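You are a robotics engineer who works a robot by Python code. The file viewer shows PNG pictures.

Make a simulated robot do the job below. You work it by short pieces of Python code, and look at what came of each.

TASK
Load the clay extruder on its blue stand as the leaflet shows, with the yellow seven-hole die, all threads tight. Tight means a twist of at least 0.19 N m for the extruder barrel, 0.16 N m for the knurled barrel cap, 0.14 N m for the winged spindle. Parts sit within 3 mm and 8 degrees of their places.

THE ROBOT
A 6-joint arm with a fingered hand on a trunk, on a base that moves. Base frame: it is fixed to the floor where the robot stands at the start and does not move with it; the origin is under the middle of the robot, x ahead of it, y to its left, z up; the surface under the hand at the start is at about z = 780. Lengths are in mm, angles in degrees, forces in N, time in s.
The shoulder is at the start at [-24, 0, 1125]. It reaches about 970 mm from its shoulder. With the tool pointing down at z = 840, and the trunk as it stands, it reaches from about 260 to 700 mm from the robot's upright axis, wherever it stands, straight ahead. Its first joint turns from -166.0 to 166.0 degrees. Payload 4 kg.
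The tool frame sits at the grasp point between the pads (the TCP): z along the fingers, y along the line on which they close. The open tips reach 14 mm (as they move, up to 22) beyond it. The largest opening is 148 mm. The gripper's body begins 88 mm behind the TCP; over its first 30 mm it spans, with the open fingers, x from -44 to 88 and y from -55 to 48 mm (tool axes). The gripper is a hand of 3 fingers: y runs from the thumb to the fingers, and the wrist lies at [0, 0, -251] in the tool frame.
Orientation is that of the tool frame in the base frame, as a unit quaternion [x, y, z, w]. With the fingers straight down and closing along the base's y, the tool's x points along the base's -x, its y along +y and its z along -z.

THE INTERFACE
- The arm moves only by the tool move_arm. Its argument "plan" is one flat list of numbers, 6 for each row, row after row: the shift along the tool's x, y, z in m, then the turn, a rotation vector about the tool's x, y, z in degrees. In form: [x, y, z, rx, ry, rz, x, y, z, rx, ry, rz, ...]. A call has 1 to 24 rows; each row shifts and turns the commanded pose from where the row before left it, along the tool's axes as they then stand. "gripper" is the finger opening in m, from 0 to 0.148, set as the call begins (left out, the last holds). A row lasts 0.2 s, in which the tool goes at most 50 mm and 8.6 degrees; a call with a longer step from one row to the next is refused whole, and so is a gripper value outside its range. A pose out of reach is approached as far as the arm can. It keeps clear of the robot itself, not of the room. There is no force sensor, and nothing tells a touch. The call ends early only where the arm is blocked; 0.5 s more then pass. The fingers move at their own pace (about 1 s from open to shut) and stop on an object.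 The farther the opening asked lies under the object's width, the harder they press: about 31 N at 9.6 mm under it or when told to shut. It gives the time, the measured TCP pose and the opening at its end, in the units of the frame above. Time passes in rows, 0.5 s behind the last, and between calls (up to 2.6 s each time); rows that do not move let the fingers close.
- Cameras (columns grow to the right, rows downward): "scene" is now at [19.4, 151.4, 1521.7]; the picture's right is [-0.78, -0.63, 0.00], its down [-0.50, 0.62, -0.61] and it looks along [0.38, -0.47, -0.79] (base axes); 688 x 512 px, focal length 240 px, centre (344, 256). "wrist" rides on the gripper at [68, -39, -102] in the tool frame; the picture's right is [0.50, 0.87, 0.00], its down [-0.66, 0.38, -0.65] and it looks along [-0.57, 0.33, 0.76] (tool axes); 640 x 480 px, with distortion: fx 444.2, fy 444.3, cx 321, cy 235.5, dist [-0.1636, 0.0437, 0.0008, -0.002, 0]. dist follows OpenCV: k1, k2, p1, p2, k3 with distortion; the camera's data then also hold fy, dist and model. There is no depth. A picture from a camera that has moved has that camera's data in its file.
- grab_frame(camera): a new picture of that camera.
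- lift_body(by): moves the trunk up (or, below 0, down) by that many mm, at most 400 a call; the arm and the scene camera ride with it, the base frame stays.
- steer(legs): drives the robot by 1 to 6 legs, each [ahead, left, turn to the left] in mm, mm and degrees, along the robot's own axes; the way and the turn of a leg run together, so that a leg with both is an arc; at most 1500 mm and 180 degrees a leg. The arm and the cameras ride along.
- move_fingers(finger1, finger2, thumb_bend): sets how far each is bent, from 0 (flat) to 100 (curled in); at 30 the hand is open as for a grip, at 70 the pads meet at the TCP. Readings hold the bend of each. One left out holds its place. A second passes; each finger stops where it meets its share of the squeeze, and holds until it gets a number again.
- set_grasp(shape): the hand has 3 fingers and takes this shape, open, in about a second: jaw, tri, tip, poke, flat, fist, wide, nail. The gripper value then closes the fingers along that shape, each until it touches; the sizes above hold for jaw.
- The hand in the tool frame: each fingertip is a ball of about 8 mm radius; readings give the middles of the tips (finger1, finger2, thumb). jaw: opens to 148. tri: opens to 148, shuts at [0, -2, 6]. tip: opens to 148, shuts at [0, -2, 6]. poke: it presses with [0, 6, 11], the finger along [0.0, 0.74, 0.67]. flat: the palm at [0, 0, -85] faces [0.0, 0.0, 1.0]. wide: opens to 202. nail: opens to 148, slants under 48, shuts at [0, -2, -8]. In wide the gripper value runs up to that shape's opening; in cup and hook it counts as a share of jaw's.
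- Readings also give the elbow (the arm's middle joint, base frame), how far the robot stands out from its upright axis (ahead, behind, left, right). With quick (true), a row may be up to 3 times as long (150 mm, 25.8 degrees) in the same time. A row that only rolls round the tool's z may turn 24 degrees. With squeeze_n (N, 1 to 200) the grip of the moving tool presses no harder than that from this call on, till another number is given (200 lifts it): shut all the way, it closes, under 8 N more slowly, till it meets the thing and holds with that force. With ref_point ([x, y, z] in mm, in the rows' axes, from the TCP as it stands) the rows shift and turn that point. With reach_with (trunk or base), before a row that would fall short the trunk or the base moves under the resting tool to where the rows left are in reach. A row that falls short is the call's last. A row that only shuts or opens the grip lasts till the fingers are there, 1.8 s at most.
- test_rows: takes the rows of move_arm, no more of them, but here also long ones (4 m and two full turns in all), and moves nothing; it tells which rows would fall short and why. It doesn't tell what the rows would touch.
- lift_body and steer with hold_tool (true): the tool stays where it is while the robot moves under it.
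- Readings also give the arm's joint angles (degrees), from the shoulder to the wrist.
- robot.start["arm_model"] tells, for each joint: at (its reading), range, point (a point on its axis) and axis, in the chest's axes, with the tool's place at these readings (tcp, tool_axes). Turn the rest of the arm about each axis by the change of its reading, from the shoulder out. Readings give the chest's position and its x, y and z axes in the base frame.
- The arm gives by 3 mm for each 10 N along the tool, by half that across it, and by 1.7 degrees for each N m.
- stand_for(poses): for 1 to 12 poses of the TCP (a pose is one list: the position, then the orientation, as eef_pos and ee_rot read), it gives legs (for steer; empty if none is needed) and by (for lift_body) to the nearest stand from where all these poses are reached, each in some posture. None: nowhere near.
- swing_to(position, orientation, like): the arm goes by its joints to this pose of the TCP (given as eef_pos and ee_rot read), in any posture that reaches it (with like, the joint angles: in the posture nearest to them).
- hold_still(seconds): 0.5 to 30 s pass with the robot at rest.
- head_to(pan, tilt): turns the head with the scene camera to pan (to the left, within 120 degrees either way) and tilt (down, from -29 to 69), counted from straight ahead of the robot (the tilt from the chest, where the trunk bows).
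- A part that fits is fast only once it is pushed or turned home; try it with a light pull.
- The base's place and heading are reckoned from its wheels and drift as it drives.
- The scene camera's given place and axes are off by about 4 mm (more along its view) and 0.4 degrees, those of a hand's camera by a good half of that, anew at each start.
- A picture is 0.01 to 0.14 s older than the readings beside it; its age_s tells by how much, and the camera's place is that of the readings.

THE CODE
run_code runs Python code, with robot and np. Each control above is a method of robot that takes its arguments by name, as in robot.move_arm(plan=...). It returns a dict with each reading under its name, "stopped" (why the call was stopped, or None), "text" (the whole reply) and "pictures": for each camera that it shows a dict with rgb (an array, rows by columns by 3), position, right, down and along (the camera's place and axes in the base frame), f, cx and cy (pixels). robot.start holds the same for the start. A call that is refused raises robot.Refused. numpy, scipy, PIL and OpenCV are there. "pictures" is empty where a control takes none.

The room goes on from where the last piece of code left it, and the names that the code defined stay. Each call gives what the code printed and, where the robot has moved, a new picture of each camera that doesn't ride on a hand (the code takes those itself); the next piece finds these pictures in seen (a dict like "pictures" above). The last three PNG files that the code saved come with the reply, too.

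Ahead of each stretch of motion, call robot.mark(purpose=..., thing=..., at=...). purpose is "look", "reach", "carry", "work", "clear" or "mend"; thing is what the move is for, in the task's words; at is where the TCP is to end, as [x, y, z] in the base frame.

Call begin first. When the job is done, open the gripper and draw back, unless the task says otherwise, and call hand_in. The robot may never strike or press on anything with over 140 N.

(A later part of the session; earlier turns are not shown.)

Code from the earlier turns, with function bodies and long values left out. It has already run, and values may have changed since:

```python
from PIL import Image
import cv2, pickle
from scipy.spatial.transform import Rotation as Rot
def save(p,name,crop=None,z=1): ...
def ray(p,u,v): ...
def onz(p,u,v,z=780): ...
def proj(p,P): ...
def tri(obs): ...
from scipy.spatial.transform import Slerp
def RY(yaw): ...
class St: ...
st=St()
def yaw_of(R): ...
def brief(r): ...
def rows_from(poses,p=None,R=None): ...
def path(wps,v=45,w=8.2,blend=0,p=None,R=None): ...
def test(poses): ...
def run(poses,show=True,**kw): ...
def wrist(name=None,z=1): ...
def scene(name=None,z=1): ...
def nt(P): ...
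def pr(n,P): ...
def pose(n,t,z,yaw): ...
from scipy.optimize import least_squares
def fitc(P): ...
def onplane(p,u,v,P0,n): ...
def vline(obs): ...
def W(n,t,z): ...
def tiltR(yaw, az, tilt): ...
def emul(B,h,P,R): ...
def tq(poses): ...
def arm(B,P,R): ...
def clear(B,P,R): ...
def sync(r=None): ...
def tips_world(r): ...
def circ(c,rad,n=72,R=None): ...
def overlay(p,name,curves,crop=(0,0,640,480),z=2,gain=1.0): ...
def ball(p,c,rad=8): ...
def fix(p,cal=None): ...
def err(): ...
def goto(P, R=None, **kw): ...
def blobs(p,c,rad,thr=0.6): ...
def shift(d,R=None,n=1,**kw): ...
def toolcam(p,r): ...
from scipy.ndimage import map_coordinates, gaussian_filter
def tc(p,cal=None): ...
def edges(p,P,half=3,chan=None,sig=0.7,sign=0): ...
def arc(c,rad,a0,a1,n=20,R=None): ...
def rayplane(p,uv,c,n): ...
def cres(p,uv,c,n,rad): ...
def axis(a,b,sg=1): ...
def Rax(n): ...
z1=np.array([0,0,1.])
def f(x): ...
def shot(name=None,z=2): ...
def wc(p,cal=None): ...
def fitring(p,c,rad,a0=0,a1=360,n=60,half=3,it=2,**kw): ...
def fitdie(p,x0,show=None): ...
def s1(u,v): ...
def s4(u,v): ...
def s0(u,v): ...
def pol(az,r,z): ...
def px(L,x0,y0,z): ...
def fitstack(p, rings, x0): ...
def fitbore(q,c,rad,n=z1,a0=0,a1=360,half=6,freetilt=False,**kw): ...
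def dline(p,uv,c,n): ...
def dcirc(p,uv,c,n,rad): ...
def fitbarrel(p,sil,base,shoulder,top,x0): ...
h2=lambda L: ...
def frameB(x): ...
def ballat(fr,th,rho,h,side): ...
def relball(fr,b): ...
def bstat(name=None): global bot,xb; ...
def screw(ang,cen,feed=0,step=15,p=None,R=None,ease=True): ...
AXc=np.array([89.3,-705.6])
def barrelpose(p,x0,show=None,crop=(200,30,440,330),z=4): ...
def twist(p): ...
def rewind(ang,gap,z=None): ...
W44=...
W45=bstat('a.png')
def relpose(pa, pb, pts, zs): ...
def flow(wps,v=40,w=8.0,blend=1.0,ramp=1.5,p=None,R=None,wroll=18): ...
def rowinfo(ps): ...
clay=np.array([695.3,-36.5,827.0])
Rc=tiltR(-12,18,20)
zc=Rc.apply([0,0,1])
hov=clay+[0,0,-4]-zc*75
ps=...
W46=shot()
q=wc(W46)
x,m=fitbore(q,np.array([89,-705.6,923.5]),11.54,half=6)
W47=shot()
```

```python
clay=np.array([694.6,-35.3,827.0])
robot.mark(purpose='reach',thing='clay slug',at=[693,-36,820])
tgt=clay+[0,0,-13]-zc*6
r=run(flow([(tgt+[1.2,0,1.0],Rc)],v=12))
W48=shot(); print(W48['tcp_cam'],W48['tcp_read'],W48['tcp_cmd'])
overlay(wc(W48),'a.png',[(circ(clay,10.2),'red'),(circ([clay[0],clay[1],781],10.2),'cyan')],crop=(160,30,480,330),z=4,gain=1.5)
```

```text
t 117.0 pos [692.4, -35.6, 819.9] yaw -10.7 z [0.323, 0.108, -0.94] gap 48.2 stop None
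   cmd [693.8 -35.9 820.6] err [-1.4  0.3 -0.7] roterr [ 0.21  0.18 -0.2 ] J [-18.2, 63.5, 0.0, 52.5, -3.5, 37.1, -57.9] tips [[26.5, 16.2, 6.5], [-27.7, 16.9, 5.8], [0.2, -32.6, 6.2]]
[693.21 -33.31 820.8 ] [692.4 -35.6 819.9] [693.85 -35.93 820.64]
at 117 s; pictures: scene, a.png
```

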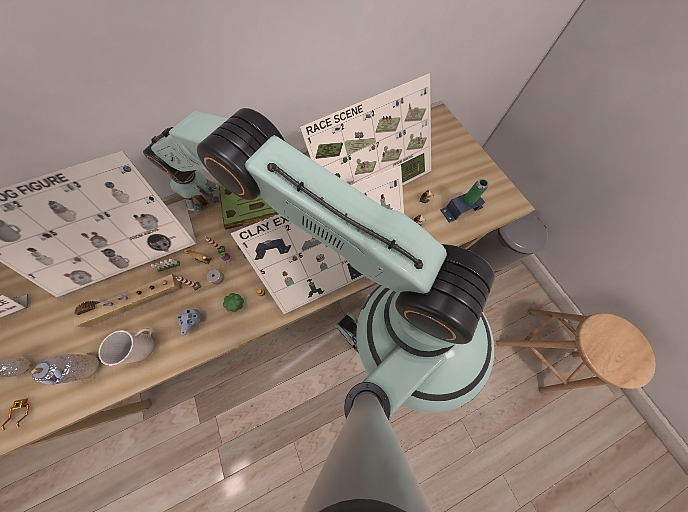

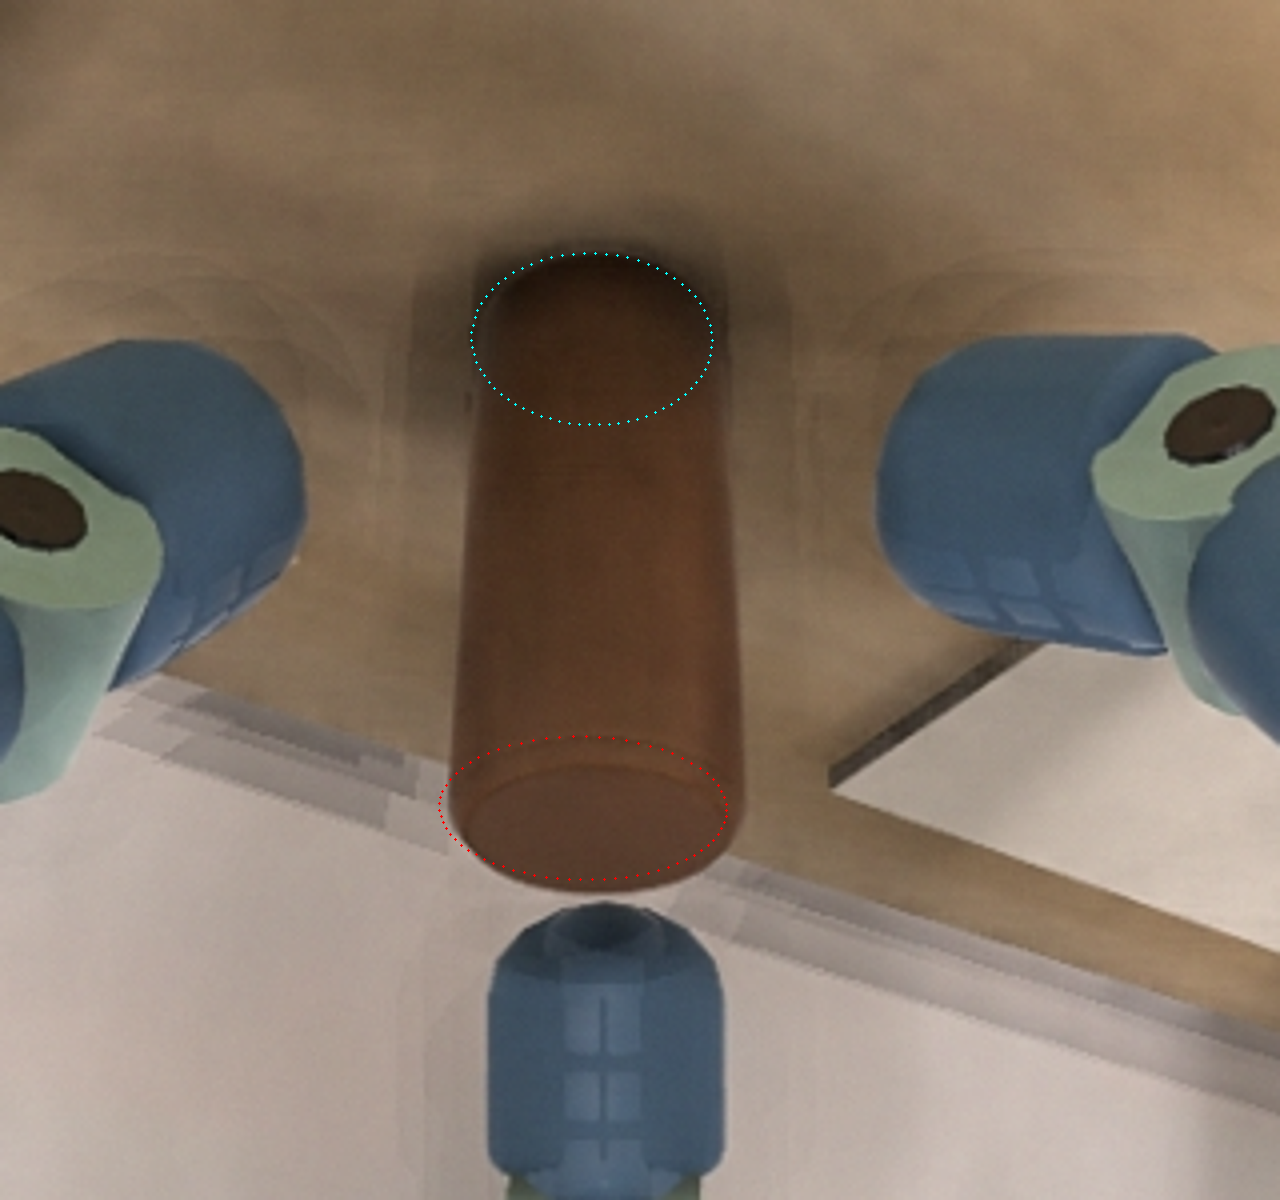

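```python
r=run([(st.p,st.R)],gripper=0.0,squeeze_n=7)
W49=shot(); overlay(wc(W49),'a.png',[],crop=(200,60,420,300),z=4,gain=1.5)
robot.mark(purpose='carry',thing='clay slug',at=[89,-706,945])
p0=st.p.copy()
r=run([(p0+d,st.R) for d in ([0,0,3],[-1,0,11],[-3,-1,22],[-5,-2,30])])
W50=shot(); overlay(wc(W50),'b.png',[],crop=(200,60,420,300),z=4,gain=1.5)
```

```text
t 118.7 pos [692.2, -35.6, 819.8] yaw -10.6 z [0.322, 0.108, -0.94] gap 17.6 stop None
   cmd [693.8 -35.9 820.6] err [-1.6  0.3 -0.8] roterr [ 0.19  0.19 -0.07] J [-18.2, 63.4, 0.0, 52.6, -3.5, 37.0, -57.9] tips [[15.7, 9.3, 6.0], [-14.5, 8.1, 4.7], [-0.1, -15.0, 6.0]]
t 119.9 pos [687.9, -38.3, 850.7] yaw -10.7 z [0.323, 0.106, -0.941] gap 17.1 stop None
   cmd [688.8 -37.9 850.6] err [-0.9 -0.4  0.1] roterr [ 0.1   0.19 -0.22] J [-18.3, 59.4, 0.0, 55.7, -3.5, 37.9, -57.9] tips [[16.0, 9.3, 5.9], [-14.2, 7.3, 5.8], [-0.1, -15.0, 6.0]]
at 120 s; pictures: scene, a.png, b.png
```

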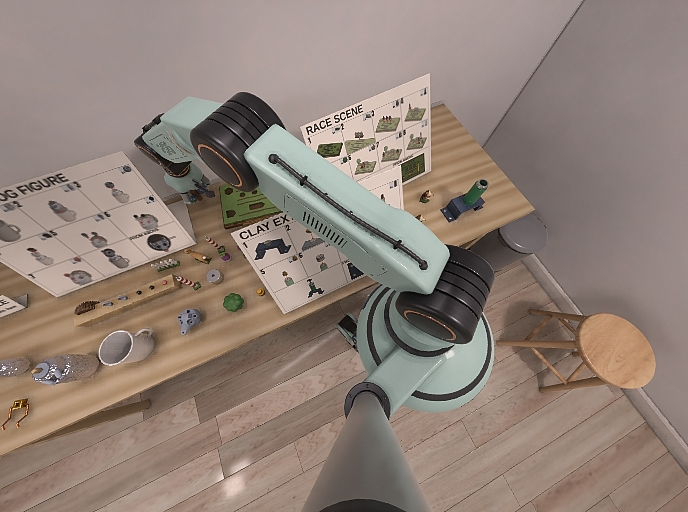

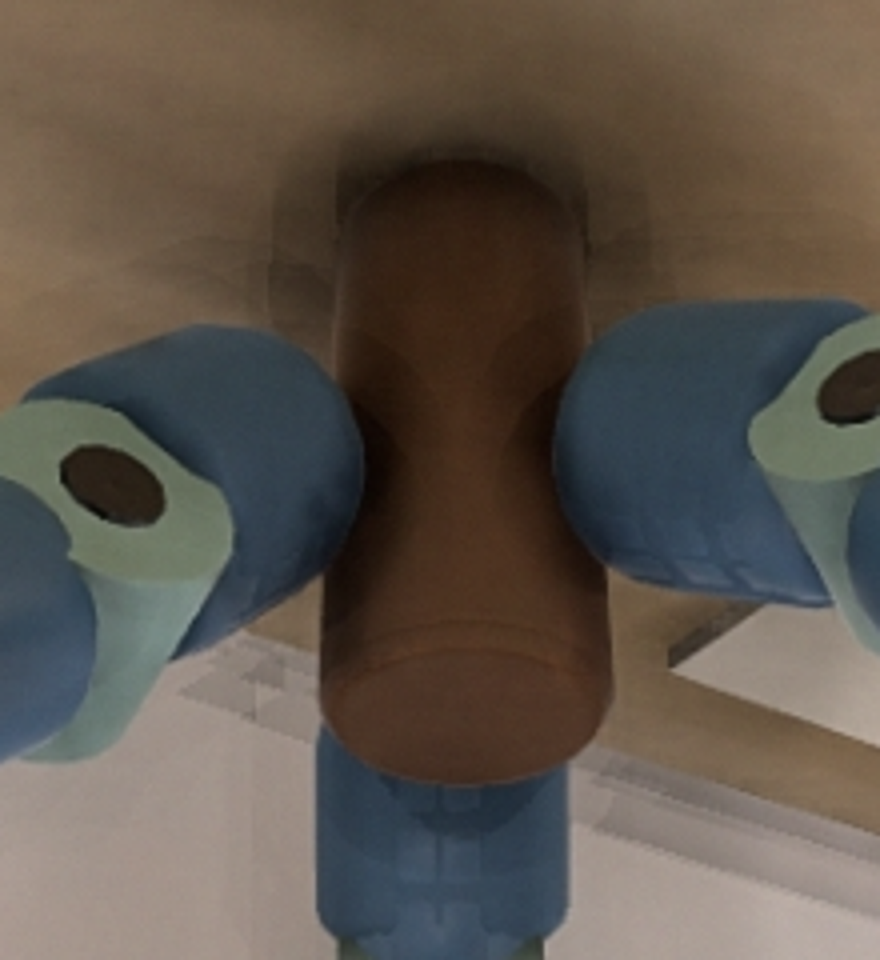

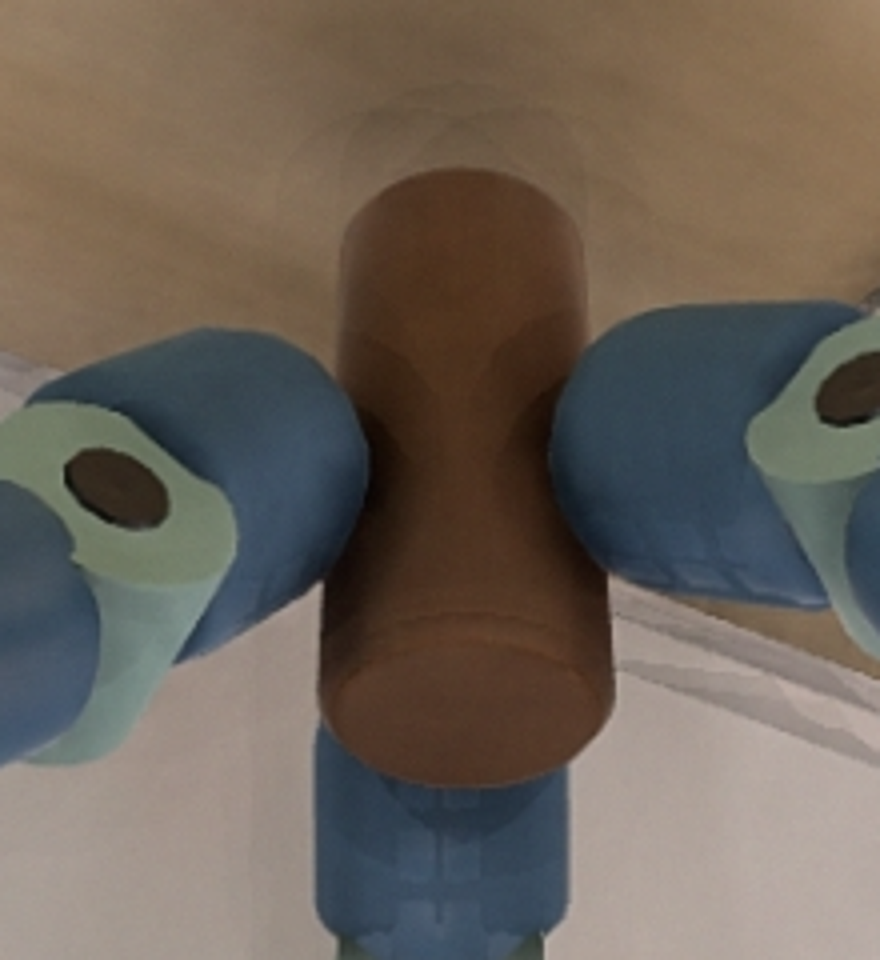

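```python
def TR(az,tilt=20): return tiltR(az-30,az,tilt)
BT=np.array([89.0,-705.8,923.3])
Rs_=TR(-75); 
hov=BT+[0,0,40+35]-Rs_.apply([0,0,2])
ps=flow([([668,-50,905],TR(17)),(pol(10,610,1085),TR(8)),(pol(-12,560,1125),TR(-12)),(pol(-42,545,1125),TR(-42)),(pol(-66,480,1075),TR(-66)),(hov,Rs_,35)],v=48.5,blend=0.9,ramp=1.2)
print(rowinfo(ps)[0]); test(ps)
r=run(ps)
W51=shot(); print(W51['tcp_cam'],W51['tcp_read'],W51['tcp_cmd'])
overlay(wc(W51),'a.png',[(circ(BT,11.54),'red')],crop=(200,0,440,300),z=4,gain=1.2)
```

```text
26
every row is in reach
fingertips at the last pose, as now bent (base frame): [[101.0, -696.0, 991.0], [93.0, -722.0, 1001.0], [74.0, -704.0, 992.0]]
t 126.2 pos [90.4, -704.0, 1002.0] yaw -103.4 z [0.089, -0.329, -0.94] gap 17.6 stop None
   cmd [  88.8 -705.1 1000.2] err [1.6 1.1 1.8] roterr [0.07 0.   0.07] J [76.5, 10.4, 0.0, 128.9, 21.8, 20.1, -79.5] tips [[14.6, 9.1, 5.0], [-14.3, 7.8, 6.3], [0.4, -14.2, 5.5]]
[  89.79 -704.26 1001.27] [  90.4 -704.  1002. ] [  88.82 -705.14 1000.18]
at 126 s; pictures: scene, a.png
```

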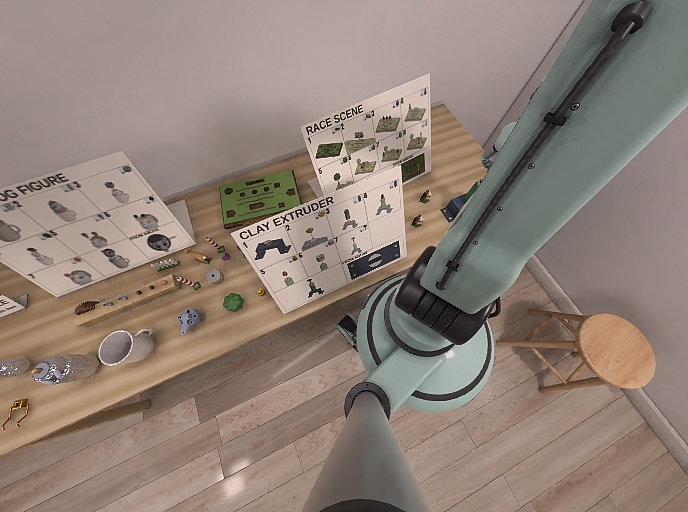

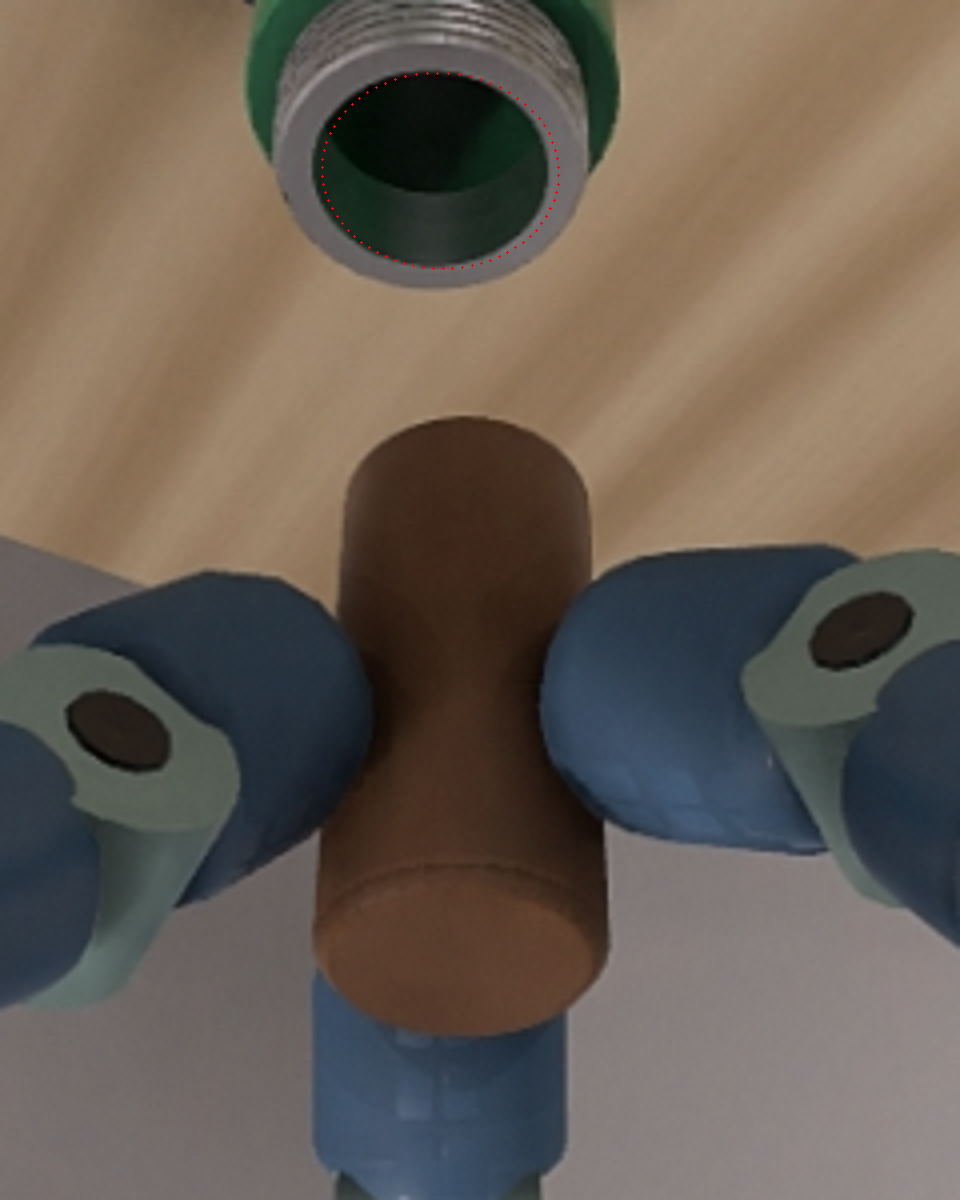

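```python
def hull(p,c,n,prof):
    Rn=Rot.align_vectors([n],[[0,0,1]])[0]
    Q=np.concatenate([proj(p,circ(c+h*n,rr,n=180,R=Rn)) for h,rr in prof]).astype(np.float32)
    return cv2.convexHull(Q)[:,0].astype(float)
def sdist(Hh,uv):
    A=Hh;B=np.roll(Hh,-1,0);D=B-A;Ln=np.linalg.norm(D,axis=1);k=Ln>1e-6;A,D,Ln=A[k],D[k],Ln[k]
    N=np.c_[D[:,1],-D[:,0]]/Ln[:,None]
    if ((Hh.mean(0)-A[0])@N[0])>0: N=-N
    return np.max(((uv[:,None,:]-A[None])*N[None]).sum(2),axis=1)
def hulledges(p,Hh,keep,half=3,chan=None,step=1.5):
    C=np.r_[Hh,Hh[:1]]; d=np.r_[0,np.cumsum(np.linalg.norm(np.diff(C,axis=0),axis=1))]; ss_=np.arange(0,d[-1],step)
    q=np.c_[np.interp(ss_,d,C[:,0]),np.interp(ss_,d,C[:,1])]; t=np.roll(q,-1,0)-np.roll(q,1,0); t/=np.linalg.norm(t,axis=1)[:,None]; nr=np.c_[t[:,1],-t[:,0]]
    img=p['rgb'].astype(float); ch=[gaussian_filter(img[...,k],0.7) for k in range(3)] if chan is None else [gaussian_filter(img@np.array(chan,float),0.7)]
    ss=np.arange(-half,half+.01,0.1); out=[]
    for a,n in zip(q,nr):
        if not keep(a): continue
        X=a+ss[:,None]*n; g=sum(np.gradient(map_coordinates(c,[X[:,1],X[:,0]],order=3,prefilter=False,mode='nearest'))**2 for c in ch); i=np.argmax(g)
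        if 0<i<len(ss)-1: out.append(X[i])
    return np.array(out)
cprof=lambda r_,L,c=1.3:[(0,r_-c),(c,r_),(L-c,r_),(L,r_-c)]
# size from the two pictures of the standing slug
x=np.array([694.6,-34.5,781,10.4,47])
for it in range(3):
    E=[(wc(p),hulledges(wc(p),hull(wc(p),x[:3]+[0,dy,0],z1,cprof(x[3],x[4])),lambda a:True,half=3)) for p,dy in ((W47,0),(W48,0))]
    o=least_squares(lambda y:np.r_[np.concatenate([sdist(hull(q,y[:3]+np.r_[y[5:8]]*sg,z1,cprof(y[3],y[4])),e) for (q,e),sg in zip(E,(1,-1))]),y[5:8]*1.5,(y[2]-781)*1.0],np.r_[x,0,0,0],loss='soft_l1',f_scale=0.3,diff_step=None,x_scale=1,jac=lambda y,f=None:None) if False else None
    def ff(y): return np.r_[np.concatenate([sdist(hull(q,y[:3]+y[5:8]*sg,z1,cprof(y[3],y[4])),e) for (q,e),sg in zip(E,(1,-1))]),y[5:8]*1.5,(y[2]-781)*1.0]
    def jac(f,h=0.03): return lambda y:np.array([(f(y+h*v)-f(y-h*v))/(2*h) for v in np.eye(len(y))]).T
    o=least_squares(ff,np.r_[x,0,0,0],jac=jac(ff),loss='soft_l1',f_scale=0.3); x=o.x[:5]
print('clay size',o.x,np.median(np.abs(o.fun))); CR,CL=x[3],x[4]
def fitrev(p,x0,prof,keep,show=None,half=4,chan=None,crop=(200,0,440,300)):
    q=wc(p); x=np.array(x0,float)
    for it in range(4):
        e=hulledges(q,hull(q,x[:3],axis(x[3],x[4]),prof),keep,half=half if it<2 else 2,chan=chan)
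        f=lambda y:sdist(hull(q,y[:3],axis(y[3],y[4]),prof),e)
        o=least_squares(f,x,jac=jac(f),loss='soft_l1',f_scale=0.2); x=o.x
    if show: n=axis(x[3],x[4]); overlay(q,show,[(circ(x[:3]+h*n,rr,R=Rax(n)),'cyan') for h,rr in prof],crop=crop,z=4,gain=1.3)
    return x,np.median(np.abs(o.fun))
keepc=lambda a:(a[1]<143) or (a[1]>212)
xc,m=fitrev(W51,np.r_[W51['tcp']+[1,-2,-39],0,2],cprof(CR,CL),keepc,'a.png',half=6); print(xc,m)
xbt,m=fitbore(wc(W51),BT,11.54,half=5); print(xbt,m)
```

```text
clay size [693.28 -35.31 781.13  10.41  48.07   0.2   -0.54  -0.27] 0.2546080585512138
[  92.69 -708.43  963.93   -1.44    5.39] 0.10038117345444429
[  88.1  -706.33  922.62    0.      0.  ] 0.026722057515642383
at 126 s; pictures: a.png
```

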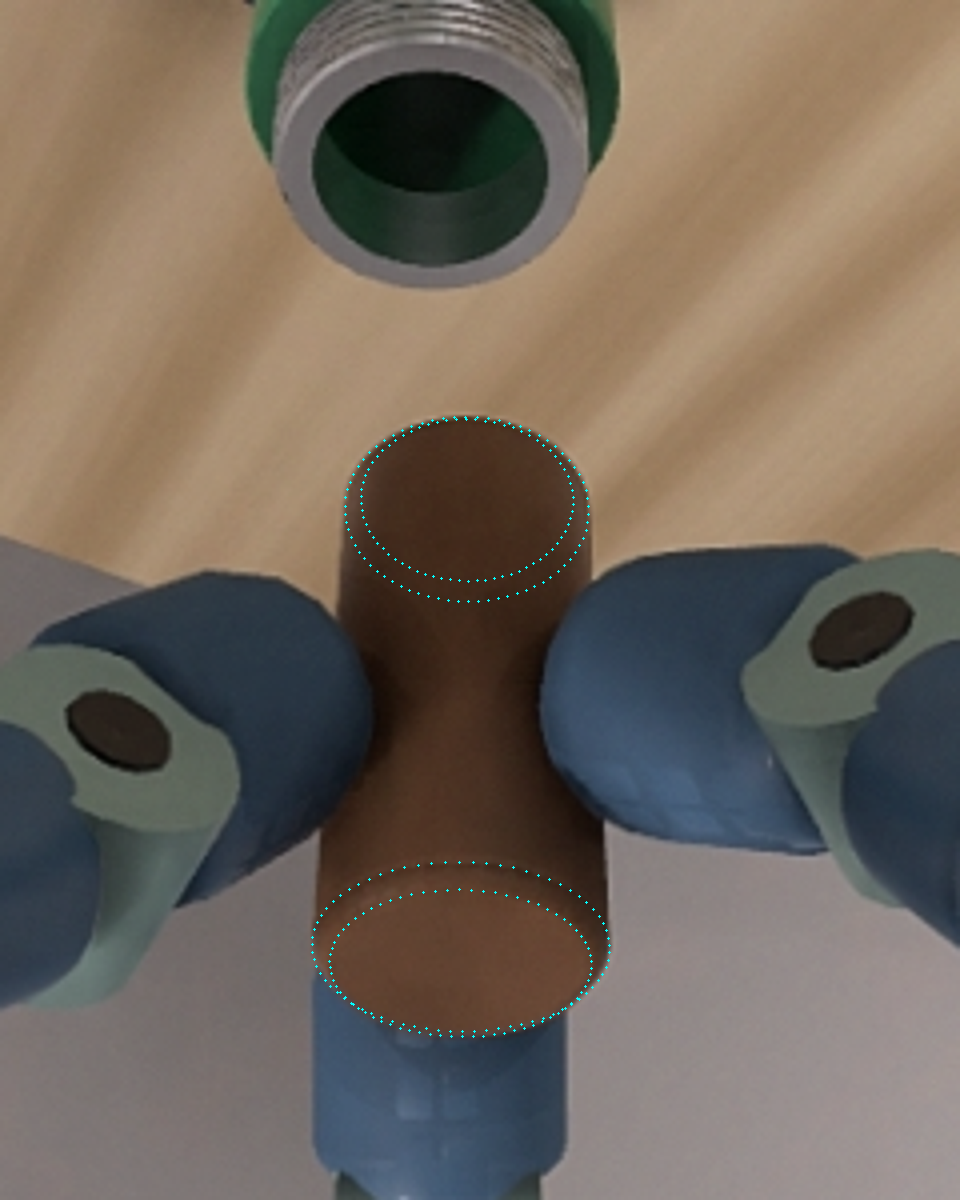

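```python
def align(p,x,target,k=1.0):
    # new commanded pose that puts the part's lower end x[:3] at target, with its axis upright
    n=axis(x[3],x[4]); Z=Rot.from_rotvec(Rax(n).inv().as_rotvec()*k)
    newtcp=np.array(target)+Z.apply(p['tcp']-x[:3])
    return st.p+(newtcp-p['tcp']),Z*st.R
P1,R1=align(W51,xc,xbt[:3]+[0,0,9])
r=run(flow([(P1,R1)],v=12))
W52=shot(); print(W52['tcp_cam'],W52['tcp_read'],W52['tcp_cmd'])
xc,m=fitrev(W52,np.r_[xbt[:3]+[0,0,9],0,0],cprof(CR,CL),keepc,'a.png',half=6); print(xc,m)
xb2,m=fitbore(wc(W52),xbt[:3],11.54,half=5,a0=30,a1=180); print(xb2,m)
```

```text
t 127.7 pos [84.2, -706.1, 968.1] yaw -104.4 z [0.062, -0.245, -0.968] gap 18.1 stop None
   cmd [  85.2 -706.6  968.2] err [-1.   0.5 -0.1] roterr [-0.22  0.09 -0.17] J [76.6, 16.5, 0.0, 125.9, 20.0, 22.3, -78.3] tips [[14.6, 9.1, 5.0], [-13.9, 8.2, 5.2], [0.4, -14.2, 5.5]]
[  85.65 -705.81  967.84] [  84.2 -706.1  968.1] [  85.19 -706.6   968.16]
[  86.96 -707.69  930.19   -0.82    2.01] 0.16589601549509195
[  88.01 -705.99  922.96    0.      0.  ] 0.025317763816854466
at 128 s; pictures: scene, a.png
```

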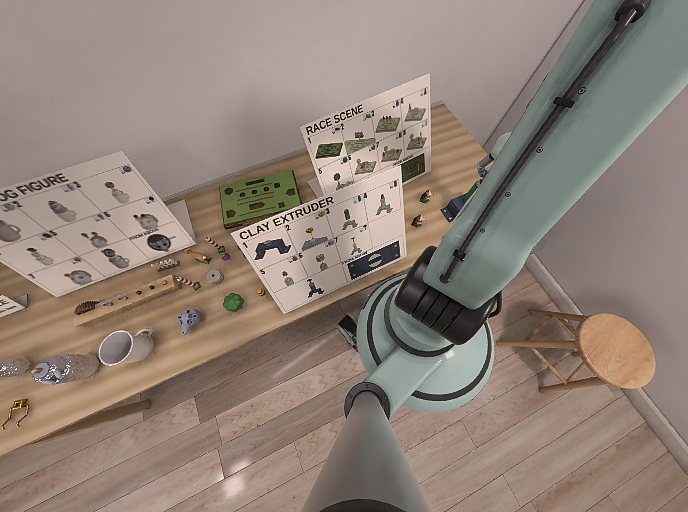

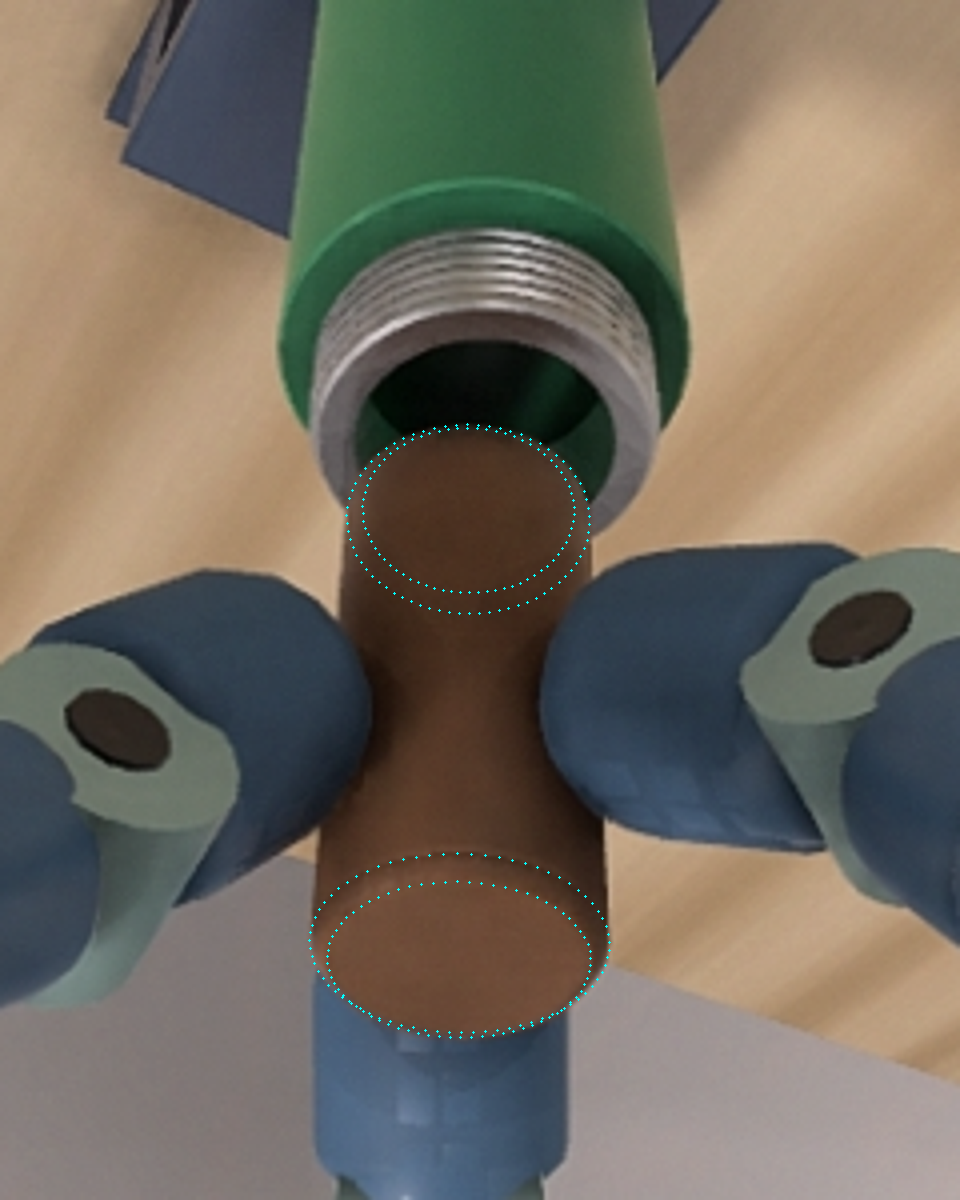

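```python
P1,R1=align(W52,xc,xb2[:3]+[0,0,4])
ps=[(P1,R1)]+[(P1-[0,0,d],R1) for d in (3,7,12,17,21)]
r=run(ps)
W53=shot(); print(W53['tcp_cam'],W53['tcp_read'],W53['tcp_cmd'])
overlay(wc(W53),'a.png',[],crop=(200,40,440,300),z=4,gain=1.3)
```

```text
t 129.3 pos [86.4, -704.5, 946.2] yaw -104.5 z [0.049, -0.208, -0.977] gap 17.2 stop None
   cmd [  86.8 -706.2  944. ] err [-0.4  1.7  2.2] roterr [-0.08  0.07 -0.08] J [75.7, 19.8, 0.0, 125.2, 18.9, 21.9, -76.8] tips [[14.8, 7.2, 4.5], [-13.9, 8.2, 5.2], [0.4, -14.2, 5.5]]
[  86.53 -703.22  945.33] [  86.4 -704.5  946.2] [  86.78 -706.23  944.  ]
at 129 s; pictures: scene, a.png
```

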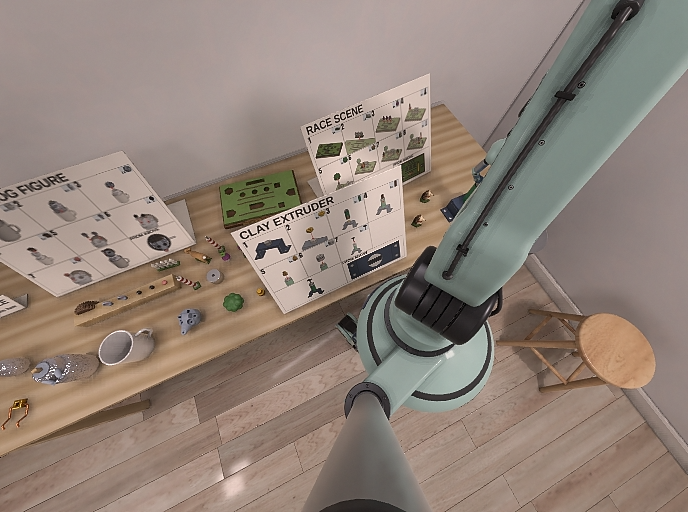

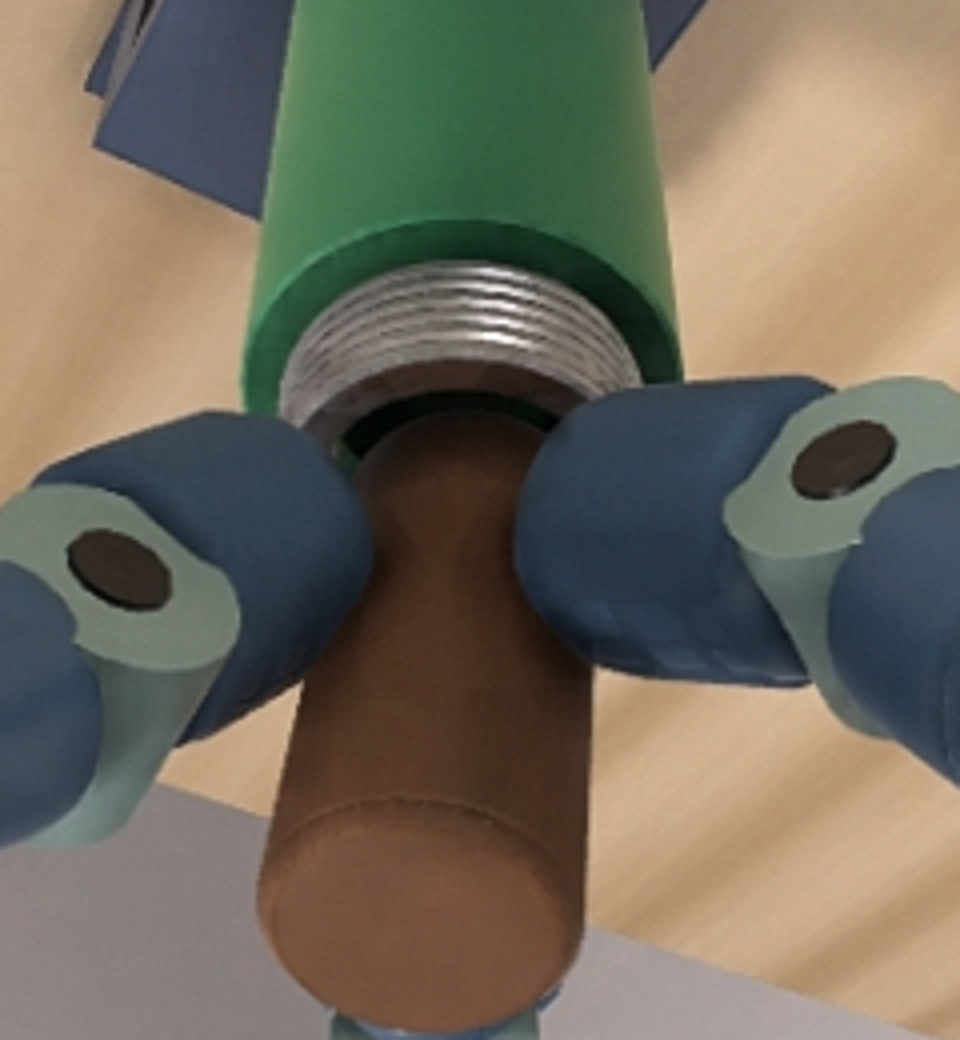

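```python
keep2=lambda a:(a[1]<152 and 292<a[0]<332) or (212<a[1]<285) or (a[1]>=285 and (a[0]<280 or a[0]>342 or a[1]>295))
for x0 in ([88,-707,921,-4,8],[88,-708,922,-5,10]):
    xc3,m=fitrev(W53,x0,cprof(CR,CL),keep2,half=7); print(xc3,m)
q=wc(W53)
xb3,m=fitbore(q,np.array([88,-706,923.]),11.54,half=5,a0=65,a1=140); print(xb3,m)
n=axis(xc3[3],xc3[4])
overlay(q,'a.png',[(circ(xc3[:3]+h*n,rr,R=Rax(n)),'cyan') for h,rr in cprof(CR,CL)]+[(circ([88,-706,923.],11.54),'red'),(circ([88,-706,923.],15),'red'),(circ([88,-706,923-12.6],19),'yellow')],crop=(230,80,400,310),z=6,gain=1.6)
print(tips_world(st.last))
```

```text
[  88.07 -702.18  922.46   -3.98    0.85] 0.2667583424458124
[  89.   -706.03  922.53   -5.33    6.48] 0.17118840591006013
[  87.64 -704.13  926.31    0.      0.  ] 0.02906580140511128
[[  97.47 -693.23  939.75]
 [  90.88 -720.77  944.56]
 [  73.1  -701.73  939.31]]
at 129 s; pictures: a.png
```

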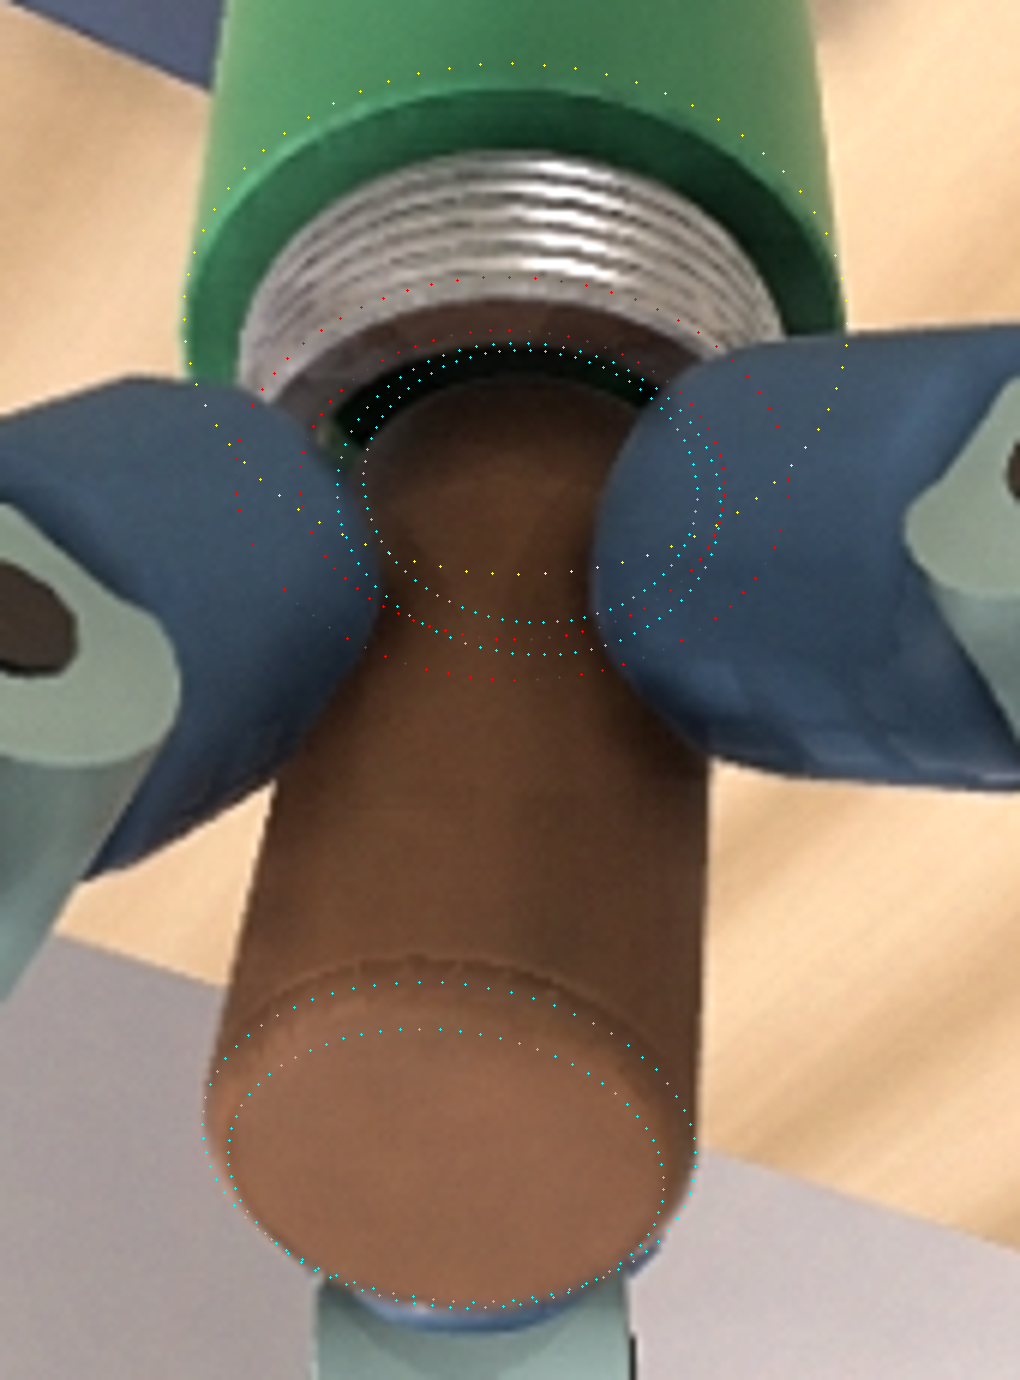

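```python
def fitpts(q,x0,prof,e,extra=None):
    f=lambda y:np.r_[sdist(hull(q,y[:3],axis(y[3],y[4]),prof),e),extra(y) if extra else []]
    o=least_squares(f,x0,jac=jac(f),loss='soft_l1',f_scale=0.3); return o.x,np.round(o.fun,1)
im=Image.fromarray(np.clip(W53['rgb']*3.0,0,255).astype(np.uint8)).crop((270,120,360,180)).resize((1260,840),Image.BICUBIC); im.save('a.png')
eb=px([[372,450],[400,420],[440,395],[480,382],[520,377],[570,381],[610,394],[635,407]],230,80,6)
hl=hull(q,xc3[:3],axis(xc3[3],xc3[4]),cprof(CR,CL)); es=hulledges(q,hl,lambda a:(212<a[1]<285) or (a[1]>=285 and (a[0]<280 or a[0]>342 or a[1]>295)),half=2)
def topring(y):
    n=axis(y[3],y[4]); return cres(q,px([[300,980],[360,962],[425,955],[500,965],[570,990],[620,1022]],230,80,6),y[:3]+(CL-1.3)*n,n,CR)*2
x4,res=fitpts(q,xc3,cprof(CR,CL),np.r_[eb,eb,eb,es],topring); print(x4,np.median(np.abs(res)),res[:8],res[-6:])
e1=px([[335,420],[380,385],[440,357],[510,343],[580,350],[640,378]],230,80,6)
e2,_=edges(q,arc([88,-707.5,910.4],19,15,195,40),half=5,chan=[0.6,-1,0.6])
o=least_squares(lambda y:np.r_[cres(q,e1,y,z1,11.54),cres(q,e2,y-[0,0,12.6],z1,19.0)],[88,-707,923.],loss='soft_l1',f_scale=0.1); print(o.x,np.round(o.fun,1)); xb3=o.x
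n=axis(x4[3],x4[4])
overlay(q,'b.png',[(circ(x4[:3]+h*n,rr,R=Rax(n)),'cyan') for h,rr in cprof(CR,CL)]+[(circ(xb3,11.54),'red'),(circ(xb3,15),'red'),(circ(xb3-[0,0,12.6],19),'yellow')],crop=(230,80,400,310),z=6,gain=1.6)
```

```text
[  89.83 -708.56  922.87   -6.6    10.24] 0.2 [-0.5 -0.4 -0.2 -0.1  0.1  0.3  0.2  0.2] [ 0.2  0.2  0.3  0.1 -0.1 -0.3]
[  87.96 -706.12  924.4 ] [-0.3 -0.3  0.   0.4  0.6  0.3 -0.  -0.1  0.   0.1  0.4  0.9 -1.1 -0.3
 -1.  -0.9  0.1 -0.  -1.2  0.2  0.1  0.1  0.1 -1.  -0.9 -1.1 -1.1 -1.1
  0.3  0.3  0.1  0.1 -1.2 -1.1  1.1  0.6  0.2  0.1 -0.  -0.  -0.  -0. ]
at 129 s; pictures: a.png, b.png
```

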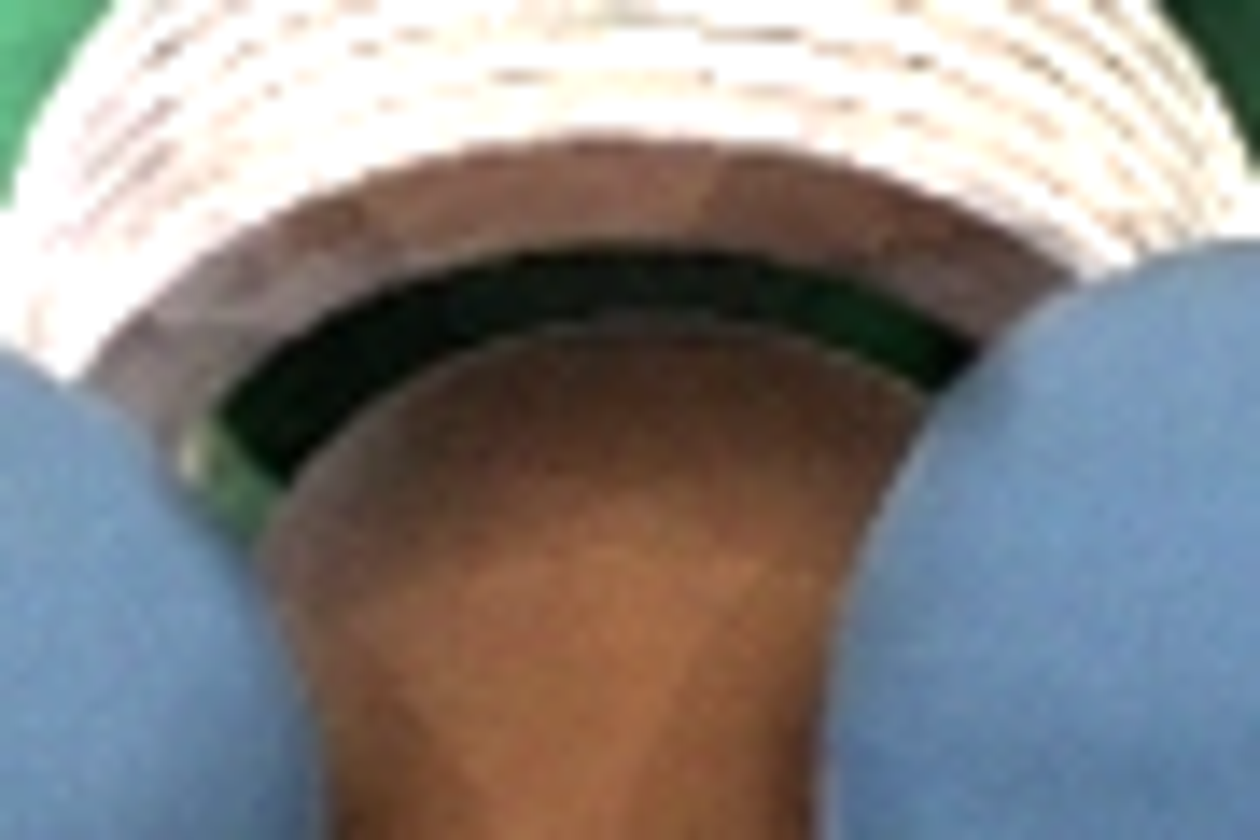

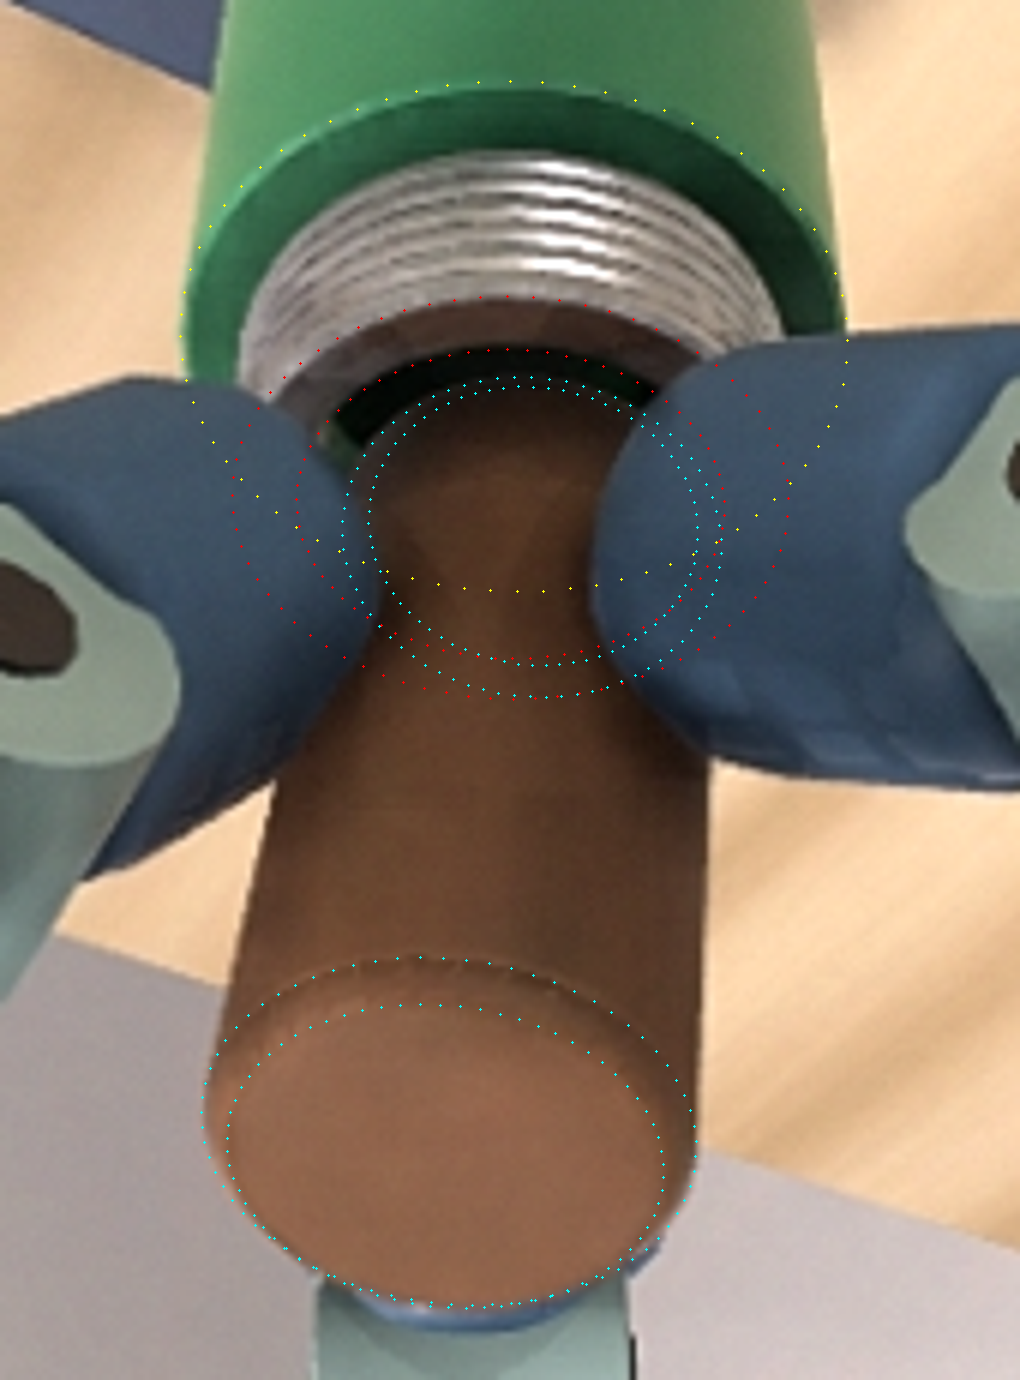

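```python
robot.mark(purpose='mend',thing='clay slug',at=[88,-706,951])
P1,R1=align(W53,x4,xb3+[0,0,3.5])
P1=P1+[0,0.8,1.5]
ps=flow([(st.p+[0,0,4.5],st.R,5),(P1,R1,5)],w=4,blend=0.3,ramp=0.5)
r=run(ps)
W54=shot(); print(W54['tcp_cam'],W54['tcp_read'],W54['tcp_cmd'])
overlay(wc(W54),'a.png',[],crop=(230,80,400,310),z=6,gain=1.7)
```

```text
t 130.8 pos [87.2, -707.3, 950.8] yaw -104.9 z [-0.065, -0.03, -0.997] gap 18.3 stop None
   cmd [  87.6 -707.1  951.2] err [-0.4 -0.2 -0.4] roterr [-0.01  0.15 -0.25] J [73.8, 24.0, 0.0, 114.6, 5.1, 38.8, -63.1] tips [[14.0, 9.2, 5.6], [-14.6, 8.1, 5.5], [-0.2, -13.0, 5.4]]
[  87.55 -705.65  952.03] [  87.2 -707.3  950.8] [  87.57 -707.14  951.23]
at 131 s; pictures: scene, a.png
```

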